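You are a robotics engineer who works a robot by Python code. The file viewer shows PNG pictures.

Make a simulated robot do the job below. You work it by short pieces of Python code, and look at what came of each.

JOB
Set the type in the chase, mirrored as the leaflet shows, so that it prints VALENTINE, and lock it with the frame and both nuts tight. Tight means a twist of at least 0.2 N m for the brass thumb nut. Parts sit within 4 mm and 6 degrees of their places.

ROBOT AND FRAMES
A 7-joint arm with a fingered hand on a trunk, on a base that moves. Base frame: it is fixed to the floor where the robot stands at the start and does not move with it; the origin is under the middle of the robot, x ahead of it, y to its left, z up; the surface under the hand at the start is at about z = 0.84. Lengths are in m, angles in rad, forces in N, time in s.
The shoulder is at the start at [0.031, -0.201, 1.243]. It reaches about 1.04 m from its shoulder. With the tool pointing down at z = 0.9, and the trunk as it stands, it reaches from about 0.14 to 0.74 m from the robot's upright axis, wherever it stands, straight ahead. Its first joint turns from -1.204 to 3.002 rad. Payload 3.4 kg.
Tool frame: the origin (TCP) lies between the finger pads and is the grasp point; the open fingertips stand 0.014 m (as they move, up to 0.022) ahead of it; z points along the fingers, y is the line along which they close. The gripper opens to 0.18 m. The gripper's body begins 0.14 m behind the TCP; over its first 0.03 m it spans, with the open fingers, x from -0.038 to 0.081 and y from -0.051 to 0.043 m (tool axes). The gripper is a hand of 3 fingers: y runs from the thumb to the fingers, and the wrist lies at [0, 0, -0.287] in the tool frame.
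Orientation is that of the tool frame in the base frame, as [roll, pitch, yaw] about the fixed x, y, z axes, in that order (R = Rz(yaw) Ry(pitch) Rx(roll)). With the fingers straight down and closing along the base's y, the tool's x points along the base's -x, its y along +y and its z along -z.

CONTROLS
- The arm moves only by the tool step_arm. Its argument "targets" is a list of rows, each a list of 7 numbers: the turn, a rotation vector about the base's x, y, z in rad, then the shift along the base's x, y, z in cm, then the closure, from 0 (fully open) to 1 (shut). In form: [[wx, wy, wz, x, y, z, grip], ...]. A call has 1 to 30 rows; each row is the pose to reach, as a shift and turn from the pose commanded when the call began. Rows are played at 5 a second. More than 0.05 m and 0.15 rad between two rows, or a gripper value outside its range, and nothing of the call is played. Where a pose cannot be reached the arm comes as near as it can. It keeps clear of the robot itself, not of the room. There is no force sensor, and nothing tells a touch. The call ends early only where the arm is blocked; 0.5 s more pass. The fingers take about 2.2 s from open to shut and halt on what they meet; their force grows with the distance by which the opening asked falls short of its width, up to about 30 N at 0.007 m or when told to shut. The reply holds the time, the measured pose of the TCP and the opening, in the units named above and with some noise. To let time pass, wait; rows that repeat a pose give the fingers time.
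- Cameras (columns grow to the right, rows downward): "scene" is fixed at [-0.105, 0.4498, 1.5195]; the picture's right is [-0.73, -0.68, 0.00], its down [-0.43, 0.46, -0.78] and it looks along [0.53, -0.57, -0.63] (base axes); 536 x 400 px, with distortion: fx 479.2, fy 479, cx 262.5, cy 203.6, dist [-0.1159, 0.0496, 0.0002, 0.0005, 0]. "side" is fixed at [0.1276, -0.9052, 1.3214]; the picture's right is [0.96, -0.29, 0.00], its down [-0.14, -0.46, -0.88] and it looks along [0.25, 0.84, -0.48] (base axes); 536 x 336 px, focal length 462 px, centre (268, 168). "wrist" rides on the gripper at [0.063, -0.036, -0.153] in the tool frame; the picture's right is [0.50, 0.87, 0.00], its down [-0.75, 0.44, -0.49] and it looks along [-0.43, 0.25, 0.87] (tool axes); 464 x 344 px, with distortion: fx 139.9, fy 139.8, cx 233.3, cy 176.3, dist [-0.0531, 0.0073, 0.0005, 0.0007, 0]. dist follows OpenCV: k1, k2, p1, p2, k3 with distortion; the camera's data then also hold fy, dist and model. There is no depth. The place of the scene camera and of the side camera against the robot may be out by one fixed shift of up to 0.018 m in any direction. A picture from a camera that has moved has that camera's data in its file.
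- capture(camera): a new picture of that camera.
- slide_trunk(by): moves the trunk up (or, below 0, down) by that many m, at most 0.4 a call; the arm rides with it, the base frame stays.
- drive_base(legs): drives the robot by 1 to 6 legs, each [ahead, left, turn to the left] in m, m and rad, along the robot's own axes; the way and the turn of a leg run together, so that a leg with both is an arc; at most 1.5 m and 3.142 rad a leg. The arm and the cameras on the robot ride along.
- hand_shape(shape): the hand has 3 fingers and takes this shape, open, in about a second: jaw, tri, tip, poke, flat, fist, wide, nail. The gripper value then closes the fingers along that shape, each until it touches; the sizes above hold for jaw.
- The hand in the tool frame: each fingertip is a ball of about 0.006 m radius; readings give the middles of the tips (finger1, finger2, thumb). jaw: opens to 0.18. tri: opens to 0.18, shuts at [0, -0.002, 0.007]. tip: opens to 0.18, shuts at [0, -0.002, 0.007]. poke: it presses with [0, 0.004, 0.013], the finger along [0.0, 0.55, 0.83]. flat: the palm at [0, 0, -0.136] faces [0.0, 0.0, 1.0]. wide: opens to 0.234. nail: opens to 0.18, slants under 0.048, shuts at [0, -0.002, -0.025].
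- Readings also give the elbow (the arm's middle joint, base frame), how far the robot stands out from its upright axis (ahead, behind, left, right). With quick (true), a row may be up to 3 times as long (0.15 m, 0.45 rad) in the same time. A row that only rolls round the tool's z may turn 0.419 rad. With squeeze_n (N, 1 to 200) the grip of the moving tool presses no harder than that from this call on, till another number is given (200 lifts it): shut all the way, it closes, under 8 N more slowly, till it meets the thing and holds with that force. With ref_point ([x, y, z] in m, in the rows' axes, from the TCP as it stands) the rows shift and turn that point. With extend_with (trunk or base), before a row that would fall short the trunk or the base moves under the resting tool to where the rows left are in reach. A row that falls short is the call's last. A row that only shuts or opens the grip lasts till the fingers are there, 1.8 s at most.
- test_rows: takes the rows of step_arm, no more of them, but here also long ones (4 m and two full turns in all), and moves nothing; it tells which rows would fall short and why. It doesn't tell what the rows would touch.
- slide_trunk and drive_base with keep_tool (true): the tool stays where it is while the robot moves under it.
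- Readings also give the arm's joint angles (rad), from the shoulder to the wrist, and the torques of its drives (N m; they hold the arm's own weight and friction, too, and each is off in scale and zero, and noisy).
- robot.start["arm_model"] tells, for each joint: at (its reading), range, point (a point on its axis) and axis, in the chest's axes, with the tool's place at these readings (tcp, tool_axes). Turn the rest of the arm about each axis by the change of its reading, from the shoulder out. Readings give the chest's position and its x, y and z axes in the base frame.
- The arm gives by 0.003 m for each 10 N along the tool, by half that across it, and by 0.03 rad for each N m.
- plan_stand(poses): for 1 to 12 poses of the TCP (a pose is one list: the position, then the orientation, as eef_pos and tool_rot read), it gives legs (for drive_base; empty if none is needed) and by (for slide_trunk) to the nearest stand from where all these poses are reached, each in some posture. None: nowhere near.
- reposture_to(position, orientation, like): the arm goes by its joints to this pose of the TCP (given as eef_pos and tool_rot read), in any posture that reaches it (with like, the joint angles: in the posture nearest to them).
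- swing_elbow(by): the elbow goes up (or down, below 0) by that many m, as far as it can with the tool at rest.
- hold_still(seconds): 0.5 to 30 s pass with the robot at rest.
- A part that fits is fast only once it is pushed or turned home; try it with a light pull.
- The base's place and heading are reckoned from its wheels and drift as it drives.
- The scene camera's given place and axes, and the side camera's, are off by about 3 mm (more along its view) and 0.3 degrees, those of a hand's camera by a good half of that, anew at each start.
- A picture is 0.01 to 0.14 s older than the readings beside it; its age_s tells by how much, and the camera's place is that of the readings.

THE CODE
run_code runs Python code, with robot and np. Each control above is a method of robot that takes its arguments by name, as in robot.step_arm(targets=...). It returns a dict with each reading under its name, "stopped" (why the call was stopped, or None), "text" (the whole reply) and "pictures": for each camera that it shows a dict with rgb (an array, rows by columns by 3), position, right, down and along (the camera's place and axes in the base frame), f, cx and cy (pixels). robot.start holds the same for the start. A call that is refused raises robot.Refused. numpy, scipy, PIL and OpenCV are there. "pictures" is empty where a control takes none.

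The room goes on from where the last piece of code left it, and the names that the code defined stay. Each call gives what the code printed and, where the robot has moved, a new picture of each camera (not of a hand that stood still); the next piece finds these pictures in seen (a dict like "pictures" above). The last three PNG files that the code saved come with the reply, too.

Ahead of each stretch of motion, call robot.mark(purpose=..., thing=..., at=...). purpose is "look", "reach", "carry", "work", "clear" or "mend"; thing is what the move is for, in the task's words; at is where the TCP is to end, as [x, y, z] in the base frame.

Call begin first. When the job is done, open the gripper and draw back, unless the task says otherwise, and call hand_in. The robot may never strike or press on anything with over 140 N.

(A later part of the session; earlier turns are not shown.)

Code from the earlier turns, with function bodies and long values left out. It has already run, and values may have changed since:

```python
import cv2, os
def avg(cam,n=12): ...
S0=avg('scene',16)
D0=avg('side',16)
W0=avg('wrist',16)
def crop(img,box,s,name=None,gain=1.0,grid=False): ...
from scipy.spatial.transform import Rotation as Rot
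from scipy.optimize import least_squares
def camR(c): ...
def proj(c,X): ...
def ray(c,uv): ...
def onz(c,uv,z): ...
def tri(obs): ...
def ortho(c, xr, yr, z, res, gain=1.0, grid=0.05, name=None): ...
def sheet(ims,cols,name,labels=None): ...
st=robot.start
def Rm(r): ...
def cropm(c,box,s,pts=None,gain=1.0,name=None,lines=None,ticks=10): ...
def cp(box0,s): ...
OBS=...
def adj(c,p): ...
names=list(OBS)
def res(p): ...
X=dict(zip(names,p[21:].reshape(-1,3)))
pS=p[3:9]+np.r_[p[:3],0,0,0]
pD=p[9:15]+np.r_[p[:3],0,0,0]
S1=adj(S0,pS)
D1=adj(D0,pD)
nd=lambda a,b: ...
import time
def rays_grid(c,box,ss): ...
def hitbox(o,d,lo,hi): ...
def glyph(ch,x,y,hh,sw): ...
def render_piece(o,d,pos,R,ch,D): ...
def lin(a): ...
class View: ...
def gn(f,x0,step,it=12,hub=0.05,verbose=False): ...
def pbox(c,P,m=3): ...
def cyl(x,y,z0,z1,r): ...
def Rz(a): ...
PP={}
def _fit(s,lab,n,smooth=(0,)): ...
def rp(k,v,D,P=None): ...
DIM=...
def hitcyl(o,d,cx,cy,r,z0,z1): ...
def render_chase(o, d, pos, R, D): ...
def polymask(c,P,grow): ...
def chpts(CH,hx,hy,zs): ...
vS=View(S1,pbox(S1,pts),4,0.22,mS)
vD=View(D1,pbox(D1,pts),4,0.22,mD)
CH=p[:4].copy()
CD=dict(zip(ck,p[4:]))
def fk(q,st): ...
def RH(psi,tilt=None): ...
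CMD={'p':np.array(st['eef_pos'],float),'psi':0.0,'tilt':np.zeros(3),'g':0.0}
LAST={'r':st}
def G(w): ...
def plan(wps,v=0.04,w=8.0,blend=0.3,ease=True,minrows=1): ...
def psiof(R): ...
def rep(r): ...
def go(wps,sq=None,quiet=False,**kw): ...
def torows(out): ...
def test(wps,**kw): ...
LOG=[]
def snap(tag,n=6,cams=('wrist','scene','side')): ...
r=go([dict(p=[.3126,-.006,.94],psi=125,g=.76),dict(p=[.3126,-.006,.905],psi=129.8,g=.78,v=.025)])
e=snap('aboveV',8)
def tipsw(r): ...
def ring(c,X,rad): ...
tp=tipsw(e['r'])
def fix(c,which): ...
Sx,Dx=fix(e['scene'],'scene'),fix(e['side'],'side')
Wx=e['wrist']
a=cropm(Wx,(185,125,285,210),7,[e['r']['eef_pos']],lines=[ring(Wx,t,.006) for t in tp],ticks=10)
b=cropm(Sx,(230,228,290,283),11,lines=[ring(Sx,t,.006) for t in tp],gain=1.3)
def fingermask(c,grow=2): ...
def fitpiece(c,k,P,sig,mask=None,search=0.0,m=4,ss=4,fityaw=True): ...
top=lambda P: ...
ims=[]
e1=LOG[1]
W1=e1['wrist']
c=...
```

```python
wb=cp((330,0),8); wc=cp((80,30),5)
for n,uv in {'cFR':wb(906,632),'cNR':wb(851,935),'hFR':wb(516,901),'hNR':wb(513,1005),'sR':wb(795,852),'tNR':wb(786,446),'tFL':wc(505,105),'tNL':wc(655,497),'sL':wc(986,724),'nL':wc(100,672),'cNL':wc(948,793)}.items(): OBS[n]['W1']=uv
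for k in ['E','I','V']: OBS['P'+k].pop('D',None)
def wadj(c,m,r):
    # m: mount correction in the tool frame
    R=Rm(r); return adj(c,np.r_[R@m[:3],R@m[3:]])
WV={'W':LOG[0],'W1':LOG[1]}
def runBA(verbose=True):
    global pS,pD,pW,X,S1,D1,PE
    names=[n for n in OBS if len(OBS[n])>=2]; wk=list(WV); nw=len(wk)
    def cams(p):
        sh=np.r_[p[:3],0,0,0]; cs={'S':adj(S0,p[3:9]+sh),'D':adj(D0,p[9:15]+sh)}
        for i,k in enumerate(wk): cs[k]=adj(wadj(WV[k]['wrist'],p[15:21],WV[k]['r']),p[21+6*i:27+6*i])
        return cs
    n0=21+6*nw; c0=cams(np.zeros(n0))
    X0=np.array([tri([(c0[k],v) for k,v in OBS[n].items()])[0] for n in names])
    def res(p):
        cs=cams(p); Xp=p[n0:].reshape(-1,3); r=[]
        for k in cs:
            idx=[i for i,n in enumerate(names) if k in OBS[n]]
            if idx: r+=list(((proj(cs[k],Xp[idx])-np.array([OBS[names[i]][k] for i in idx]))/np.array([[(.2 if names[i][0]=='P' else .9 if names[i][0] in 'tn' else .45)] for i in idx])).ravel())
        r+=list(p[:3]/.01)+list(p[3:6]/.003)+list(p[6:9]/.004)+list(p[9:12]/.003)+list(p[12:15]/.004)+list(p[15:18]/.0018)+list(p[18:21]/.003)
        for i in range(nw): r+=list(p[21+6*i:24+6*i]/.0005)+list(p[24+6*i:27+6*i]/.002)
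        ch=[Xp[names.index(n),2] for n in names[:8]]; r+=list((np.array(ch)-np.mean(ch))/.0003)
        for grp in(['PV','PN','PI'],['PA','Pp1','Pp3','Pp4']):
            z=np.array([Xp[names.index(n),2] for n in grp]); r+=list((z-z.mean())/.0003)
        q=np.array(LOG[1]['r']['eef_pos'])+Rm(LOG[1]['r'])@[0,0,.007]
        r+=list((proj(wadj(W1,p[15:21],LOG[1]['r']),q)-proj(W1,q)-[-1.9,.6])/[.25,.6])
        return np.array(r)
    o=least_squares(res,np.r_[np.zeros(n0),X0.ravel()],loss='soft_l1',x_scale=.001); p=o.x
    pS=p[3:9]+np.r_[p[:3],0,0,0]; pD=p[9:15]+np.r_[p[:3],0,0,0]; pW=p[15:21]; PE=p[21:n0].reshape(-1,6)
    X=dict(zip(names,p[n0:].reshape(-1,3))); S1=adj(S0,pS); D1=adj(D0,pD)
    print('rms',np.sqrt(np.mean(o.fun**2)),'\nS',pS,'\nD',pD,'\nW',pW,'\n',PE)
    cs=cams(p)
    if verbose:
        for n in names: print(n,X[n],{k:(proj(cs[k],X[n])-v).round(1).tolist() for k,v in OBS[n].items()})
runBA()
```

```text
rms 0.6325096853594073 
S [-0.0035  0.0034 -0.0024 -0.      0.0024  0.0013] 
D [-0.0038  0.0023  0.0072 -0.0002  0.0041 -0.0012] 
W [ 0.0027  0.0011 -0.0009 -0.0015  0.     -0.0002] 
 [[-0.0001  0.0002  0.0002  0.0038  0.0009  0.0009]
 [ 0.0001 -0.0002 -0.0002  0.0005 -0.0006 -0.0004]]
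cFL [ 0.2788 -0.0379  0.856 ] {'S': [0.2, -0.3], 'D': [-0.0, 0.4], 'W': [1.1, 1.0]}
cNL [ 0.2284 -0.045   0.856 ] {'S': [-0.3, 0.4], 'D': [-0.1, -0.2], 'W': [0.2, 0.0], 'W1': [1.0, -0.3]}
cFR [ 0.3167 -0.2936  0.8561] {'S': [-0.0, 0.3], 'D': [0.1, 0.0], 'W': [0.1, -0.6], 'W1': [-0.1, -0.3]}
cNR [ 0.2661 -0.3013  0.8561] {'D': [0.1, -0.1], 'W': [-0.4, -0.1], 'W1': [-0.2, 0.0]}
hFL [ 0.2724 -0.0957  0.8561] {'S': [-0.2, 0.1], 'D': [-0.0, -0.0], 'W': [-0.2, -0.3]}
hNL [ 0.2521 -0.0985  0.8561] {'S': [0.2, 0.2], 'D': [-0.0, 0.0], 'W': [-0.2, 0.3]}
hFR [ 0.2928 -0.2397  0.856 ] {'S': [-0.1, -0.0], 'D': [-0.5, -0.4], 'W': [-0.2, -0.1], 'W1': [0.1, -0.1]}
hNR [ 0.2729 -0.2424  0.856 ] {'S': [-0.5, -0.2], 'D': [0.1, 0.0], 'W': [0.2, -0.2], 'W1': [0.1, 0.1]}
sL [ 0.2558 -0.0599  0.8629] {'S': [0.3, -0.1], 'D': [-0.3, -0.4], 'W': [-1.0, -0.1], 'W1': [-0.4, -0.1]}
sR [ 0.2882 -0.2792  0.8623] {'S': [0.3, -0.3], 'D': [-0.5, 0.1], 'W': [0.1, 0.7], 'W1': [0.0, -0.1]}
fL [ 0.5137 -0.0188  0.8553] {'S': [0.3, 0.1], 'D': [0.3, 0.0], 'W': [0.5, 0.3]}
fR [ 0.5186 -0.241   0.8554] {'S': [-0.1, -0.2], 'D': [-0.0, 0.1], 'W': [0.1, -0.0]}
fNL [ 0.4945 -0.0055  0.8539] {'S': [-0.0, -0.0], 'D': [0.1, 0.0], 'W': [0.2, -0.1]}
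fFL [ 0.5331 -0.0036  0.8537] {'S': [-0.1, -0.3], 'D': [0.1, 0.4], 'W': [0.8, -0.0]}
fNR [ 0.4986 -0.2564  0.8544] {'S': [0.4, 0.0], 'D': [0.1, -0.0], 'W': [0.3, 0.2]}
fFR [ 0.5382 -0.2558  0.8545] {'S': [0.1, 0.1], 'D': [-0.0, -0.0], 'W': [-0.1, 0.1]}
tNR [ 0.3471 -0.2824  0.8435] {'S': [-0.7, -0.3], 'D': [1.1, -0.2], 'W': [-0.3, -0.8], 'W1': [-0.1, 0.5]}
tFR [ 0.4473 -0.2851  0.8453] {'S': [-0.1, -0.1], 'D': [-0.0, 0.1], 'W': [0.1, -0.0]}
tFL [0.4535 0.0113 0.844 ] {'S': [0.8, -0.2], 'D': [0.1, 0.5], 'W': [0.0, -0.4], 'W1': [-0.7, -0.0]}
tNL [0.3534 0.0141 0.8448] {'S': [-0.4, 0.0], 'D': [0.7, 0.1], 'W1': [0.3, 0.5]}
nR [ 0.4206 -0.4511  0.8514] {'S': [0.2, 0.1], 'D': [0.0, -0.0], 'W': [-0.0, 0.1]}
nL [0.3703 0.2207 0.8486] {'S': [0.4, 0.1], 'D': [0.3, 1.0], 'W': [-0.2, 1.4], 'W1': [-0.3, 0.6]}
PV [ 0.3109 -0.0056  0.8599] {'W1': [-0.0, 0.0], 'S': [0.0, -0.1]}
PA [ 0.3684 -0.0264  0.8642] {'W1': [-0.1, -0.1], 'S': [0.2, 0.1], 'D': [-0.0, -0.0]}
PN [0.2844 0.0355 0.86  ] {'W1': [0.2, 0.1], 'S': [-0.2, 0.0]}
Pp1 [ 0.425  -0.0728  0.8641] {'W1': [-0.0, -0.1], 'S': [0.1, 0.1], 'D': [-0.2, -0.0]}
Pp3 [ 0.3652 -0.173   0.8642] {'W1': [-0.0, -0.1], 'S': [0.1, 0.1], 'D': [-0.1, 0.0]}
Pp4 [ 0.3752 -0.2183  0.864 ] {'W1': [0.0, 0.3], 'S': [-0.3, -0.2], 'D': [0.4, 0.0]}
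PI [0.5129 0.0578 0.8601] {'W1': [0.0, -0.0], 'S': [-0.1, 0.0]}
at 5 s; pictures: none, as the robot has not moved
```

```python
def fixall(e):
    return wadj(e['wrist'],pW,e['r']),adj(e['scene'],pS),adj(e['side'],pD)
Wx,Sx,Dx=fixall(e1)
def cap_pts(r,i,p):
    Rc,Lc,fl,al,dr,dz=p; t=np.array(r['fingertips'][i]); rad=np.r_[t[:2]/np.linalg.norm(t[:2]),0]; tan=np.cross([0,0,1.],rad)
    ax=np.array([0,0,1.])*np.cos(al)-rad*np.sin(al); n=rad*np.cos(al)+np.array([0,0,1.])*np.sin(al)
    end=t+rad*dr+[0,0,dz]; P=[]
    for th in np.linspace(0,2*np.pi,32,endpoint=False):
        u=n*np.cos(th)+tan*np.sin(th); P.append(end-ax*Lc+u*Rc)
        for ph in np.linspace(0,np.pi/2,6): P.append(end-ax*fl*(1-np.sin(ph))+u*(Rc-fl+fl*np.cos(ph)))
    return np.array(P)
def green(c):
    im=np.asarray(c['rgb'],np.float32); return np.clip((((im[...,1]+im[...,2])/2-im[...,0])/(im.mean(-1)+10)+0.25)/0.6,0,1)
def sil(c,P,box,ss=8):
    uv=(proj(c,P)-box[:2]+.5)*ss-.5; m=np.zeros(((box[3]-box[1])*ss,(box[2]-box[0])*ss),np.uint8)
    cv2.fillConvexPoly(m,cv2.convexHull((uv*16).round().astype(np.int32)),255,cv2.LINE_AA,4)
    return cv2.resize(m,(box[2]-box[0],box[3]-box[1]),interpolation=cv2.INTER_AREA)/255.
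r1=e1['r']; tw=lambda P,r:np.array(r['eef_pos'])+P@Rm(r).T
regs=[(Dx,1,np.array([206,136,224,147])),(Dx,0,np.array([230,145,247,154])),(Sx,2,np.array([234,249,256,262])),(Sx,1,np.array([264,263,284,275]))]
def f(p):
    return np.concatenate([(sil(c,tw(cap_pts(r1,i,p),r1),b)-green(c)[b[1]:b[3],b[0]:b[2]]).ravel() for c,i,b in regs])
CAP,c=gn(f,[.0105,.02,.005,.6,.002,.007],[.0003,.0005,.0005,.03,.0004,.0004],it=30,hub=.3)
print(CAP,np.degrees(CAP[3])); P=cap_pts(r1,2,CAP); print('lowest',P[P[:,2].argmax()],'innermost',P[P[:,1].argmax()])
def hull(c,P):
    h=cv2.convexHull(proj(c,P).astype(np.float32),returnPoints=False)[:,0]; return P[np.r_[h,h[0]]]
L=lambda c:[hull(c,tw(cap_pts(r1,i,CAP),r1)) for i in range(3)]
sheet([cropm(Wx,(185,125,285,210),7,lines=L(Wx)),cropm(Sx,(230,228,290,283),11,lines=L(Sx),gain=1.3),cropm(Dx,(198,118,258,170),11,lines=L(Dx),gain=1.3)],2,'a.png')
```

```text
[0.0093 0.0222 0.0033 0.8063 0.0008 0.0057] 46.197599798886436
lowest [ 0.0005 -0.0336  0.0183] innermost [ 0.0003 -0.0216  0.0069]
at 5 s; pictures: a.png
```

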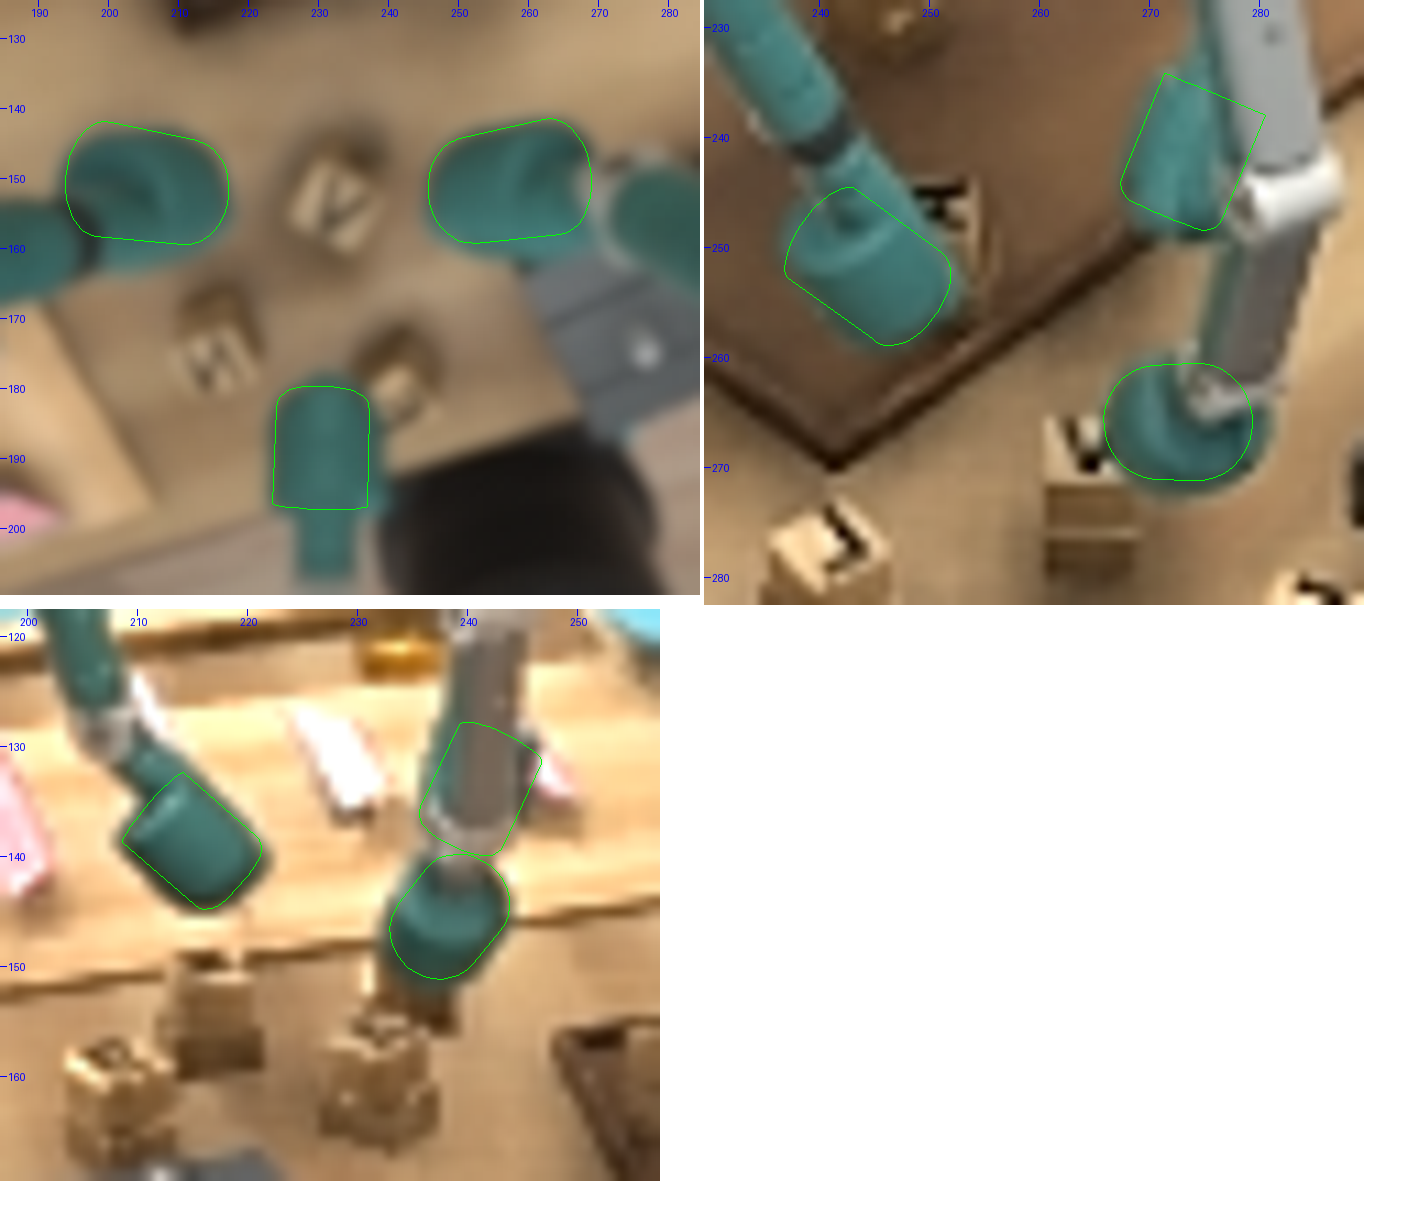

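```python
CAP=np.array([.0102,.0225,.004,.79,.0006,.0063])
def err(): return np.array(LAST['r']['eef_pos'])-CMD['p']
def thumbdir(psi): a=np.radians(psi-90); return np.array([np.cos(a),np.sin(a),0])
for k in PP:
    if 'P'+k in X: PP[k][:3]=X['P'+k]-[0,0,DIM['H']]
    else: PP[k][:3]=onz(S1,OBS['P'+k]['S'],.8602)-[0,0,DIM['H']]
PP['V'][3]=np.radians(-50.6)
psi=129.4; tgt=np.r_[PP['V'][:2],.8640]-thumbdir(psi)*.0012
print(tgt)
robot.mark(purpose='reach',thing='type V',at=tgt.tolist())
c=tgt-err()
r=go([dict(p=c+[0,0,.02],psi=psi,g=.85,v=.012),dict(p=c,v=.007)])
print(np.array(r['eef_pos'])-tgt,r['fingertips'])
e=snap('atV',8); Wx,Sx,Dx=fixall(e)
def pedges(P,R=None):
    R=Rz(P[3]) if R is None else R; L=[]
    for hx,hy,z in((DIM['Dn']/2,DIM['Wn']/2,DIM['H']),(DIM['Df']/2,DIM['W']/2,DIM['Hf']),(DIM['Df']/2,DIM['W']/2,0)):
        L.append([P[:3]+R@[a*hx,b*hy,z] for a,b in((1,1),(1,-1),(-1,-1),(-1,1),(1,1))])
    return L
def around(c,X,h,s,**kw):
    u,v=proj(c,X).round().astype(int); return cropm(c,(u-h,v-h,u+h,v+h),s,**kw)
def three(e,Xc,lines=None,name='a.png',hw=40,hs=24):
    Wx,Sx,Dx=fixall(e); sheet([around(Wx,Xc,hw,560//(2*hw),lines=lines,gain=1.2),around(Sx,Xc,hs,560//(2*hs),lines=lines,gain=1.4),around(Dx,Xc,hs,560//(2*hs),lines=lines,gain=1.3)],3,name)
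three(e,top(PP['V']),pedges(PP['V'])[:1])
```

```text
[ 0.3099 -0.0064  0.864 ]
t 6.9 stopped None pos [0.3096, -0.0084, 0.8645] err mm [-1.1  0.1  1.4] rot err deg [ 0.32 -0.3   0.01] w 0.0273 q [1.389, 0.496, -1.613, 2.161, -1.817, 1.559, 0.984]
[-0.0003 -0.002   0.0005] [[0.0166, 0.0108, 0.0077], [-0.0172, 0.0099, 0.0067], [-0.0005, -0.0192, 0.0062]]
at 7 s; pictures: scene, wrist, side, a.png
```

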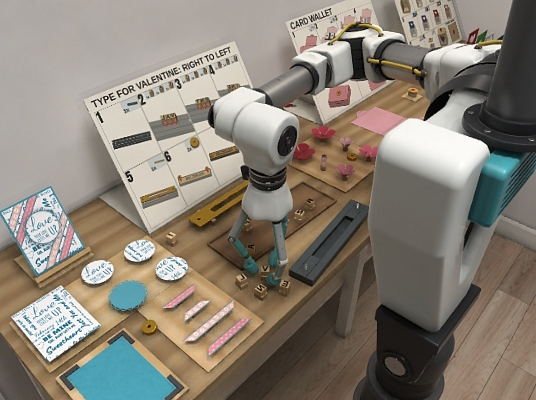

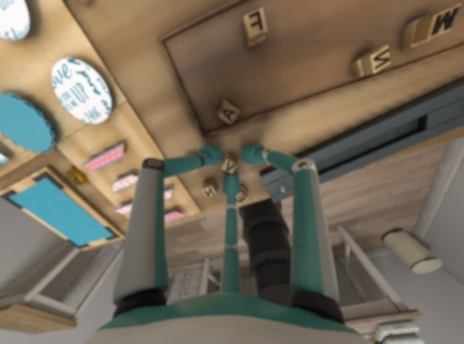

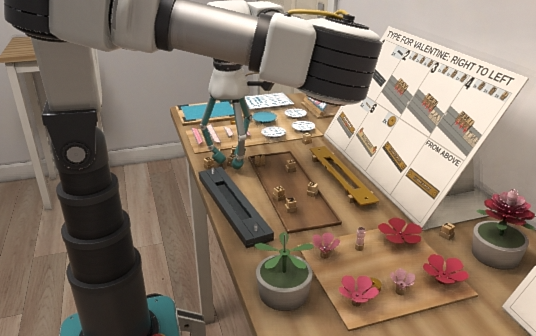

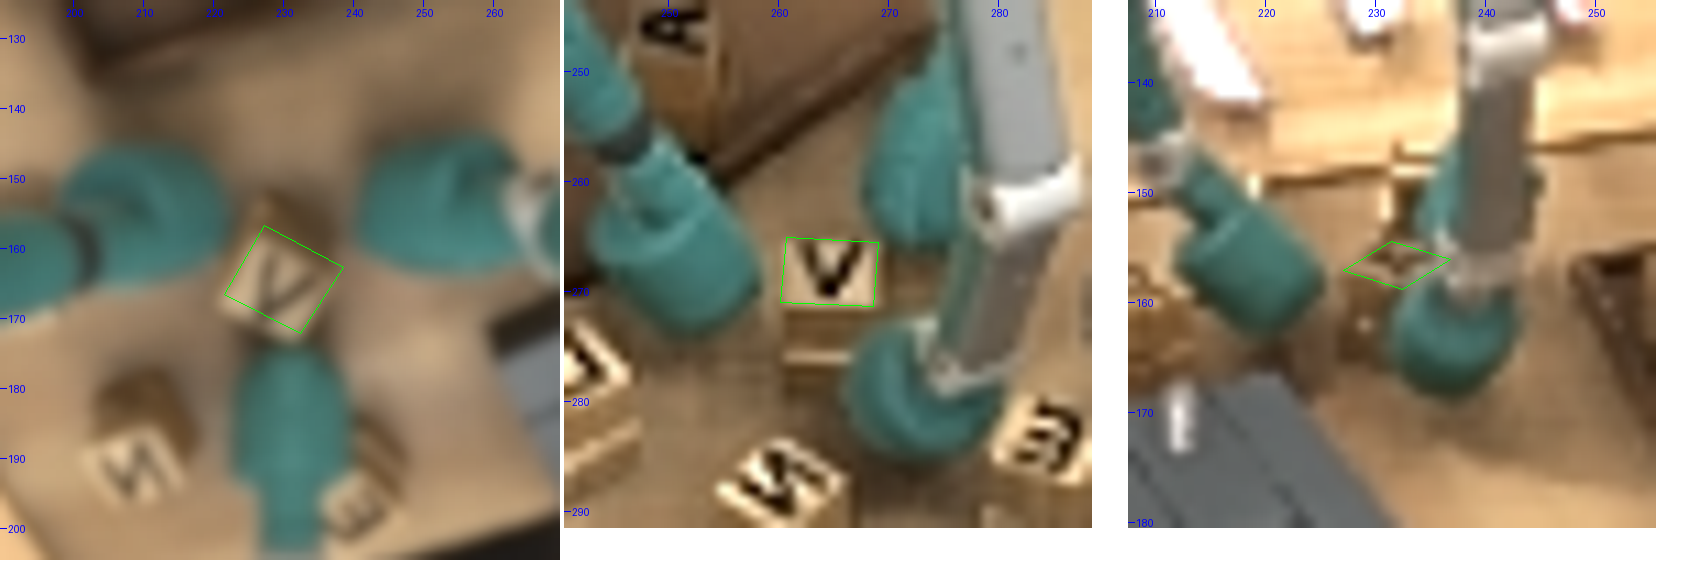

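```python
for e_ in LOG:
    R=Rm(e_['r']); c=e_['wrist']; print(R.T@(c['position']-e_['r']['eef_pos']),(camR(c)@R).ravel())
def intool(e,Xw): return Rm(e['r']).T@(np.asarray(Xw)-e['r']['eef_pos'])
ims=[]
for k in ['V','A','N','p1','p3']:
    Q,v,c=fitpiece(Wx,k,PP[k],1.15,fingermask(Wx),search=.003); print(k,((Q-PP[k])[:2]*1000).round(2),np.degrees(Q[3]-PP[k][3]).round(1),round(c,3),intool(e,top(Q))*1000); ims.append(v.show(6))
    OBS['P'+k]['W2']=proj(Wx,top(Q))
sheet(ims,3,'a.png')
WV['W2']=e; runBA(False); print({k:X[k] for k in X if k[0]=='P'})
```

```text
[ 0.0615 -0.0371 -0.1532] [ 0.5007  0.8656 -0.0016 -0.7545  0.4356 -0.491  -0.4243  0.247   0.8712]
[ 0.0623 -0.0359 -0.1534] [ 0.5007  0.8656  0.0005 -0.7535  0.4361 -0.492  -0.4261  0.2459  0.8706]
[ 0.0615 -0.0375 -0.1531] [ 0.5     0.866  -0.0019 -0.7532  0.4338 -0.4944 -0.4273  0.2487  0.8692]
V [-1.42  1.81] -0.4 1.49 [-3.6479 -2.7544  4.6213]
A [-0.84  1.32] 1.3 2.365 [ 49.6445 -34.1549   0.5351]
N [-0.97  1.24] -6.2 1.428 [-51.4876  -8.3651   4.6516]
p1 [-1.05  1.02] 1.3 5.397 [121.6099 -48.0972   0.6124]
p3 [-1.08  1.31] -0.3 12.585 [160.801   61.5541  -0.3112]
rms 0.6352153449168849 
S [-0.004   0.0039 -0.0022  0.0002  0.002   0.0011] 
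D [-0.0043  0.0025  0.0075 -0.0001  0.0041 -0.0014] 
W [ 0.003   0.0009 -0.0012 -0.0018 -0.0001 -0.0004] 
 [[-0.0001  0.0003  0.0002  0.0047  0.001   0.0006]
 [-0.0001  0.0001 -0.0001  0.0018  0.0003 -0.0009]
 [ 0.0003 -0.0004 -0.0001 -0.0009 -0.0008  0.0008]]
{'PV': array([ 0.3104, -0.0048,  0.8603]), 'PA': array([ 0.3682, -0.0258,  0.8643]), 'PN': array([0.2841, 0.0359, 0.8602]), 'Pp1': array([ 0.4247, -0.0724,  0.8643]), 'Pp3': array([ 0.3649, -0.1726,  0.8643]), 'Pp4': array([ 0.3749, -0.2178,  0.8642]), 'PI': array([0.5127, 0.0582, 0.8604])}
at 7 s; pictures: none, as the robot has not moved
```

```python
def relcam(e,m=None):
    R=Rm(e['r']); c=wadj(e['wrist'],pW if m is None else m,e['r']); return R.T@(c['position']-e['r']['eef_pos']),camR(c)@R
MT=relcam(LOG[1])[0]; MR=Rot.from_matrix([relcam(x)[1] for x in LOG]).mean().as_matrix()
def camat(c,p,R):
    c=dict(c); c['position']=np.asarray(p)+R@MT; c['right'],c['down'],c['along']=MR@R.T; return c
def toolof(c):
    R=camR(c).T@MR; return c['position']-R@MT,R
# check with the caps' outlines, tips taken as symmetric
def symr(r):
    t=np.array(r['fingertips']); rad=np.linalg.norm(t[:,:2],axis=1).mean()
    return {'fingertips':[[rad*.866,rad*.5,.007],[-rad*.866,rad*.5,.007],[0,-rad,.007]]}
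def capres(e,p,cap):
    c=adj(camat(e['wrist'],np.zeros(3),np.eye(3)),np.r_[p,0,0,0]); out=[]; s=symr(e['r'])
    im=lin(c['rgb']); gi=(im[...,1]+im[...,2])/2-im[...,0]
    for i in range(3):
        P=cap_pts(s,i,cap); t=np.array(s['fingertips'][i]); uv=proj(camat(e['wrist'],np.zeros(3),np.eye(3)),t*[.85,.85,1]).round().astype(int)
        b=np.array([uv[0]-9,uv[1]-9,uv[0]+10,uv[1]+10]); m=cv2.GaussianBlur(sil(c,P,b+[-4,-4,4,4]),(0,0),1.15)[4:-4,4:-4].ravel()
        y=gi[b[1]:b[3],b[0]:b[2]].ravel(); A=np.c_[m,1-m]; out.append(A@np.linalg.lstsq(A,y,rcond=None)[0]-y)
    return np.concatenate(out)
ra,dn=MR[0],MR[1]
for e_ in LOG[1:]:
    p,c=gn(lambda p:capres(e_,p[0]*ra+p[1]*dn,np.r_[p[2],CAP[1:4],p[3],CAP[5]]),[0,0,CAP[0],CAP[4]],[.0003]*4,it=20); print(p*1000,c)
print(MT)
ct=camat(e['wrist'],np.zeros(3),np.eye(3)); print(onz(ct,OBS['PV']['W2'],.0042)*1000)
for e_ in LOG: print(toolof(wadj(e_['wrist'],pW,e_['r']))[0],e_['r']['eef_pos'],e_['cmd']['p'])
```

```text
[-0.2958 -1.6017  9.6415  0.1619] 0.4867026971534932
[-0.272  -0.9925 10.1136  0.3944] 0.47568217703889
[ 0.0653 -0.035  -0.1546]
[-2.3729 -1.5357  4.2   ]
[ 0.4888 -0.1936  1.1256] [0.4883, -0.1924, 1.1259] [ 0.4883 -0.1924  1.1259]
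[ 0.312  -0.0037  0.9059] [0.3118, -0.0039, 0.9059] [ 0.3126 -0.006   0.905 ]
[ 0.3099 -0.0067  0.8643] [0.3096, -0.0084, 0.8645] [ 0.3107 -0.0085  0.8631]
at 7 s; pictures: none, as the robot has not moved
```

```python
MT=MT-.00028*ra-.0007*dn
ct=camat(e['wrist'],np.zeros(3),np.eye(3)); q=onz(ct,OBS['PV']['W2'],.0042); print(q*1000)
d=RH(CMD['psi'])@np.r_[q[:2]-[0,-.0012],0]
r=go([dict(p=CMD['p']+d+[0,0,-.0004],n=1),dict(g=.85,n=.5)],ease=False,quiet=True,minrows=2) if False else None
def rows_direct(keys,sq=None,quiet=False):
    cur=dict(CMD); out=[]
    for q_ in keys:
        cur={**cur,**q_}; out.append(np.r_[cur['p'],cur['psi'],cur['tilt'],cur['g']])
    r=robot.step_arm(targets=torows(out),**({'squeeze_n':sq} if sq else {})); k=out[-1]
    CMD.update(p=k[:3].copy(),psi=k[3],tilt=k[4:7].copy(),g=k[7]); LAST['r']=r
    if r['stopped']: print(r['text'])
    if not quiet: rep(r)
    return r
r=rows_direct([dict(p=CMD['p']+d+[0,0,-.0004]),dict(g=1.0)],sq=8)
print(r['fingertips'])
e=snap('gripV',8); three(e,top(PP['V']),pedges(PP['V'])[:1])
```

```text
[-1.8382 -2.1551  4.2   ]
t 8.3 stopped None pos [0.3089, -0.0058, 0.8646] err mm [-1.4  0.7  1.9] rot err deg [ 0.25 -0.21  0.01] w 0.014 q [1.388, 0.487, -1.613, 2.159, -1.819, 1.559, 0.99]
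[[0.0122, 0.006, 0.007], [-0.0131, 0.0064, 0.0072], [0.0007, -0.0095, 0.0065]]
at 8 s; pictures: scene, wrist, side, a.png
```

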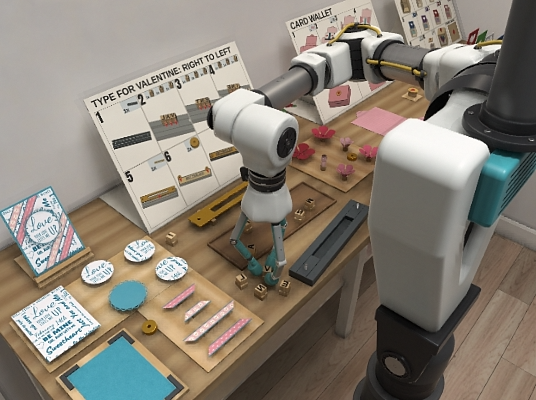

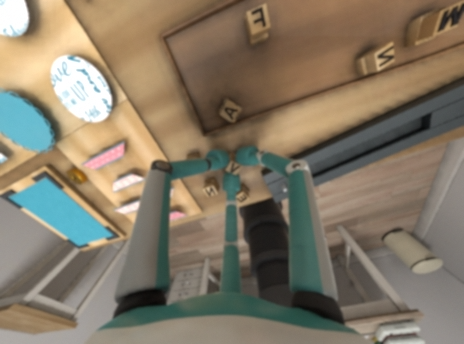

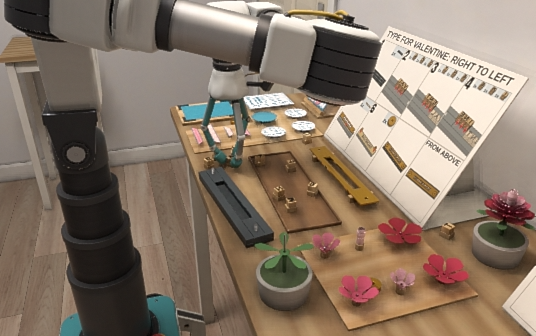

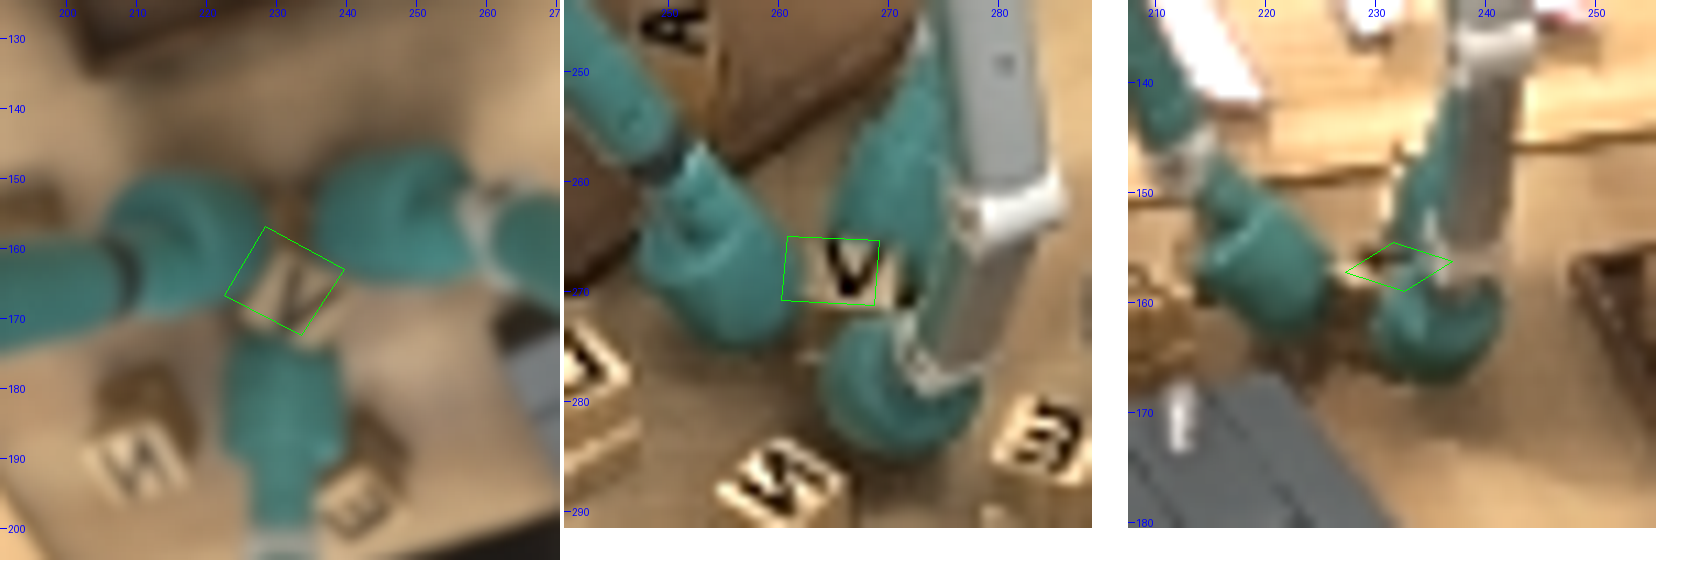

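```python
def woodmask(c,grow=0,thr=0.06):
    im=np.asarray(c['rgb'],np.float32); s=im.mean(-1)+12
    bad=((im[...,0]-im[...,2])/s<thr*2)&(s>60)|((im[...,1]-im[...,0])/s>0.0)&(s>35)
    return cv2.dilate(bad.astype(np.uint8),np.ones((2*grow+1,2*grow+1),np.uint8))==0 if grow else ~bad
def Rfull(p): return Rot.from_rotvec([p[4],p[5],0]).as_matrix()@Rz(p[3])
def fit6(views,ch,p0,free=(0,1,2,3,4,5),prior=None):
    # p = top-face centre xyz, yaw, tilt x, tilt y
    p0=np.array(p0,float); free=list(free)
    def f(x):
        p=p0.copy(); p[free]=x; R=Rfull(p); pos=p[:3]-R@[0,0,DIM['H']]
        r=[v.fit(render_piece(v.o,v.d,pos,R,ch,DIM)[0],8)*getattr(v,'gain',1) for v in views]
        if prior is not None: r.append(((p-p0)/np.array(prior)*0.05)[free])
        return np.concatenate(r)
    x,c=gn(f,p0[free],np.array([.0003,.0003,.0003,.04,.04,.04])[free],it=25); p=p0.copy(); p[free]=x; return p,c
def mkviews(cs,Xt,r=.013):
    vs=[]
    for c in cs:
        w='dist' in c and c['f']<200
        vs.append(View(c,pbox(c,cyl(Xt[0],Xt[1],Xt[2]-.022,Xt[2]+.001,r),2 if w else 1),4 if w else 6,1.15 if w else .22,woodmask(c,1 if w else 0)))
    return vs
Wx,Sx,Dx=fixall(e); pt,Rt=toolof(Wx)
X0=top(PP['V'])-thumbdir(CMD['psi'])*.004
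vs=mkviews([Wx,Sx,Dx],X0)
for tl in (0,.2):
    ax=np.cross([0,0,1],-thumbdir(CMD['psi']))*tl
    p,c=fit6(vs,'V',[*X0,PP['V'][3],ax[0],ax[1]]); print(p[:3],np.degrees(p[3:]),c,Rt.T@(p[:3]-pt)*1000)
sheet([v.show(12) for v in vs],3,'a.png')
sheet([around(Sx,X0,14,24,gain=1.5),around(adj(LOG[2]['scene'],pS),X0,14,24,gain=1.5),around(Dx,X0,14,24,gain=1.5),around(adj(LOG[2]['side'],pD),X0,14,24,gain=1.5)],2,'b.png')
```

```text
[ 0.3071 -0.0072  0.8609] [-54.2567  -2.3804   0.407 ] 2.179920179715036 [0.3065 2.8404 1.6704]
[ 0.3073 -0.007   0.8612] [-53.2342   0.2835  -9.9827] 2.3080313167987683 [0.2785 2.5799 1.3012]
at 8 s; pictures: a.png, b.png
```

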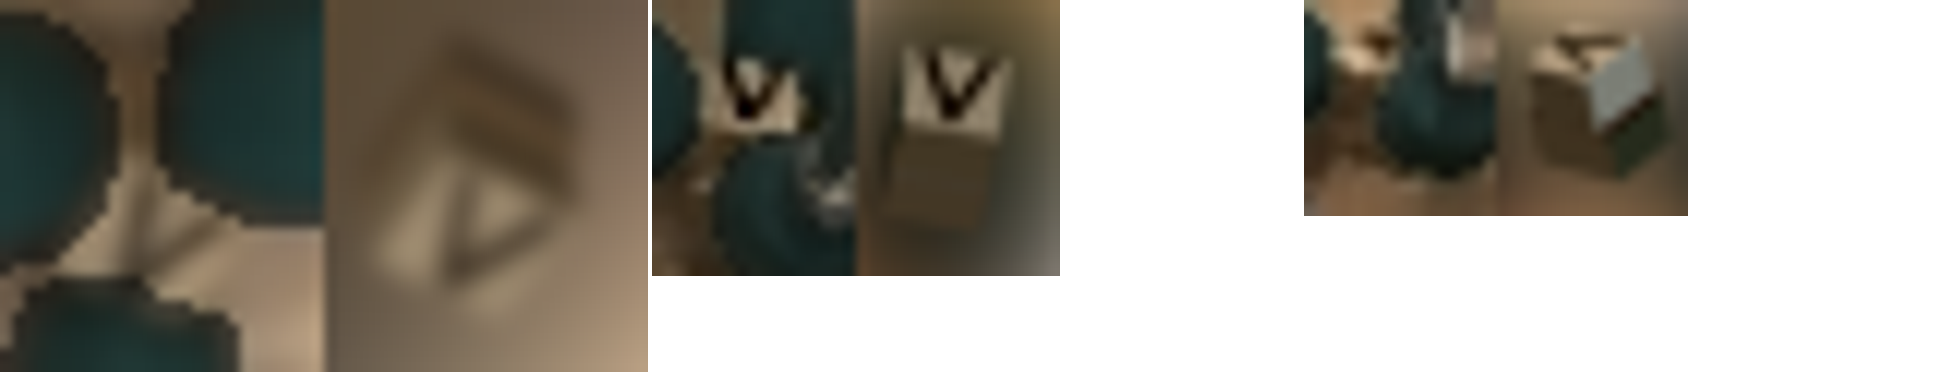

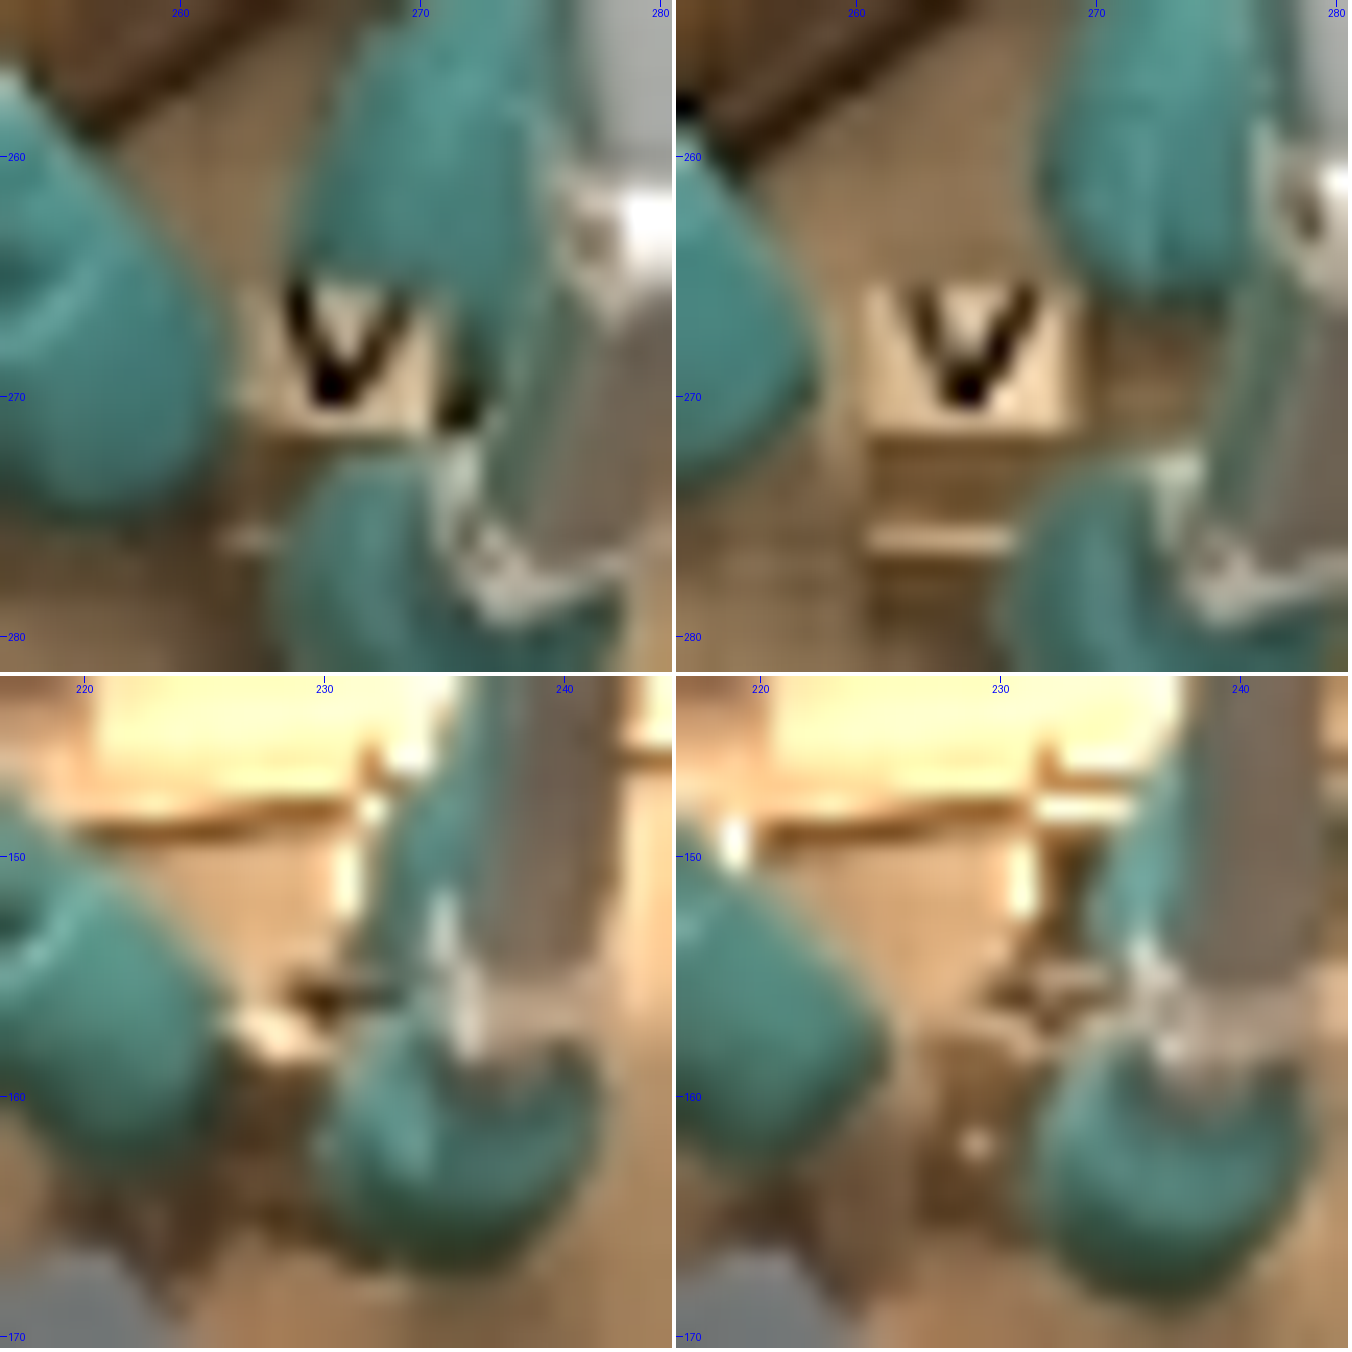

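```python
vS.setcam(S1); vD.setcam(D1)
f=lambda p:np.concatenate([v.fit(render_chase(v.o,v.d,p[:3],Rz(p[3]),CD)[0],10,smooth=(0,3,6)) for v in(vS,vD)])
CH,c=gn(f,CH+[-.004,.003,.0025,0],[.0004]*3+[.003],it=20); print(CH,np.degrees(CH[3]),c)
def chw(across,along,z=0): return CH[:3]+Rz(CH[3])@[across,along,z]
def chl(Xw): return Rz(CH[3]).T@(np.asarray(Xw)-CH[:3])
PSI=180+np.degrees(CH[3])
tgt=chw(0,-.0726+.008+.002+.0028,.026+.005); print(tgt)
robot.mark(purpose='carry',thing='type V',at=chw(0,-.062,.021).tolist())
c=tgt-[-.001,.0008,.0013]; p0=CMD['p']
r=go([dict(p=p0+[0,0,.03],v=.015),dict(p=p0+[-.003,-.03,.052],psi=CMD['psi']+8,v=.03),dict(p=c+[0,.02,.028],psi=PSI,v=.035),dict(p=c+[0,0,.012],v=.015),dict(p=c,v=.006)])
print(r['fingertips'])
e=snap('hoverV',8)
def chedges(): return [[chw(a*CD['Bh']/2,b*CD['Lh']/2) for a,b in((1,1),(1,-1),(-1,-1),(-1,1),(1,1))]]
three(e,tgt-[0,0,.012],chedges())
```

```text
[ 0.2722 -0.1689  0.8562  0.1448] 8.295710805529037 9.491933593917846
[ 0.2808 -0.2281  0.8872]
t 11.9 stopped None pos [0.2805, -0.2296, 0.8878] err mm [-1.3 -0.7  1.9] rot err deg [-0.18  0.21 -0.16] w 0.0137 q [1.426, 1.274, -1.618, 2.423, -1.77, 1.477, -0.555]
[[0.0109, 0.0066, 0.0073], [-0.014, 0.007, 0.0075], [0.0, -0.0075, 0.0061]]
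at 12 s; pictures: scene, wrist, side, a.png
```

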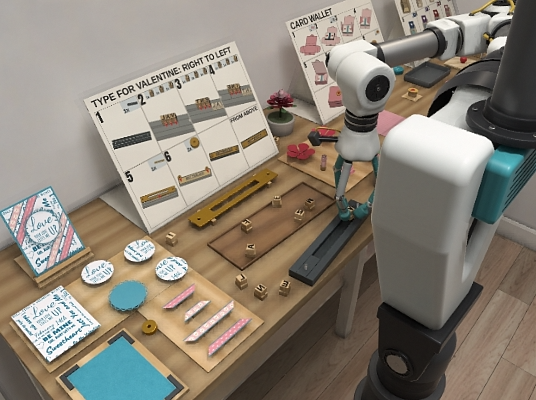

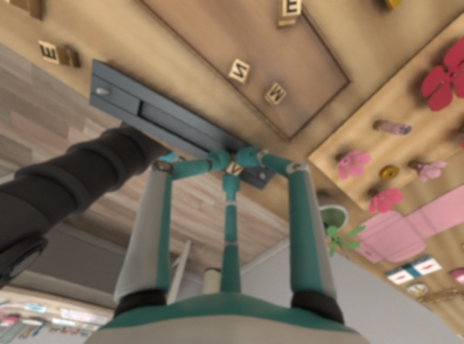

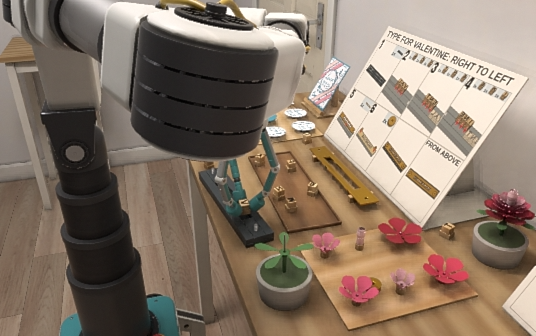

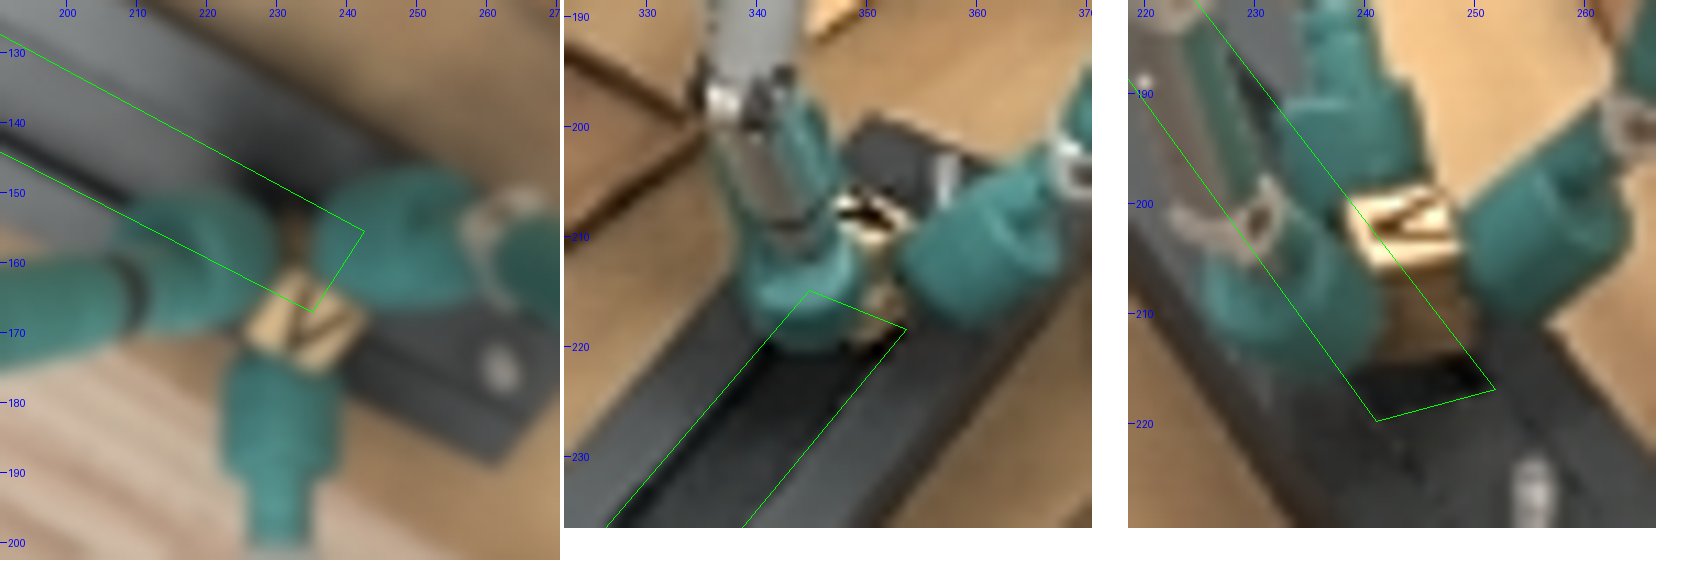

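```python
def handmask(e,grow=3):
    """True where the wrist picture is free of the hand"""
    c=camat(e['wrist'],np.zeros(3),np.eye(3)); m=np.zeros((344,464),np.uint8); r=e['r']
    for i in range(3):
        t=np.array(r['fingertips'][i]); rho=np.linalg.norm(t[:2]); rad=np.r_[t[:2]/rho,0]
        cv2.fillConvexPoly(m,cv2.convexHull(proj(c,cap_pts(r,i,CAP)).round().astype(np.int32)),1)
        J=[t+rad*.012-[0,0,.016],t+rad*.022-[0,0,.028],rad*(.040+.55*rho)+[0,0,-.066],rad*.03+[0,0,-.14]]
        for a,b,w in zip(J[:-1],J[1:],(.007,.009,.011)):
            P=np.array([q+w*np.array(s) for q in(a,b) for s in((1,0,0),(-1,0,0),(0,1,0),(0,-1,0),(0,0,1),(0,0,-1),(.7,.7,0),(-.7,.7,0),(.7,-.7,0),(-.7,-.7,0))])
            cv2.fillConvexPoly(m,cv2.convexHull(proj(c,P).round().astype(np.int32)),1)
    m[285:]=1
    return cv2.dilate(m,np.ones((2*grow+1,2*grow+1),np.uint8))==0
def hp(v,r,s=3.0):
    h,w=v.w.shape; r=r.reshape(h,w,3).astype(np.float32); den=cv2.GaussianBlur(v.w,(0,0),s)[...,None]+1e-3
    return ((r-cv2.GaussianBlur(r,(0,0),s)/den)*v.w[...,None]).ravel()
PLACED={}
def fitchase_wrist(e,extra=(),show=False,free=6):
    c=wadj(e['wrist'],pW,e['r']); pts=chpts(CH,.026,.130,(-.017,0))
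    dense=np.array([chw(a,b,z) for a in(-.026,.026) for b in np.linspace(-.13,.13,15) for z in(-.017,0)])
    m=polymask(c,dense,4)*handmask(e,2)*fingermask(c,2)
    for P in extra: m=m*(1-polymask(c,P,2))
    v=View(c,pbox(c,dense,5),3,1.15,m); pt,Rt=toolof(c)
    def cam(p):
        R=Rot.from_rotvec(p[3:]).as_matrix(); d=adj(c,np.r_[0,0,0,p[3:]]); d['position']=pt+R@(c['position']-pt)+p[:3]; return d
    def f(p):
        v.setcam(cam(p)); return np.r_[hp(v,v.fit(render_chase(v.o,v.d,CH[:3],Rz(CH[3]),CD)[0],10,smooth=(0,3,6))),p[:3]/.002*.03,p[3:]/.003*.06]
    p,cs=gn(f,np.zeros(6),[.0004]*3+[.003]*3,it=10,hub=.03)
    return cam(p),p,v
t=time.time(); Wc,p,v=fitchase_wrist(e); print(p*1000,time.time()-t); v.show(4).save('b.png')
_,Sx,Dx=fixall(e); pt,Rt=toolof(Wc); print('tcp in chase',chl(pt)*1000)
X0=pt+Rt@[0,.005,.002]
vs=mkviews([Wc,Sx,Dx],X0)
for tl in (0,.2,-.2):
    ax=np.cross([0,0,1],-thumbdir(CMD['psi']))*tl
    p,c=fit6(vs,'V',[*X0,CH[3],ax[0],ax[1]]); bot=p[:3]-Rfull(p)@[0,0,DIM['H']]
    print('top',(chl(p[:3])*1000).round(1),'foot',(chl(bot)*1000).round(1),'yaw',np.degrees(p[3]-CH[3]).round(1),'tilt',np.degrees(p[4:]).round(1),round(c,3),'tool',(Rt.T@(p[:3]-pt)*1000).round(1))
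sheet([v.show(12) for v in vs],3,'a.png')
sheet([around(Sx,X0-[0,0,.008],14,24,gain=1.6),around(Dx,X0-[0,0,.008],14,24,gain=1.6)],2,'c.png')
```

```text
[-1.9874  0.7566 -1.4975  2.1768 -3.4474 -1.7532] 25.606842756271362
tcp in chase [ -1.3859 -59.2551  30.5912]
top [ -1.3 -64.3  29.6] foot [ -1.2 -60.8   7.9] yaw -6.7 tilt [9.2 1. ] 1.469 tool [0.1 5.1 1. ]
top [ -1.4 -64.3  29.6] foot [ -1.3 -60.7   7.9] yaw -6.9 tilt [9.4 1.1] 1.46 tool [0. 5. 1.]
top [ -1.3 -64.3  29.6] foot [ -1.2 -60.7   7.9] yaw -6.7 tilt [9.3 0.9] 1.471 tool [0.1 5.  1. ]
at 12 s; pictures: b.png, a.png, c.png
```

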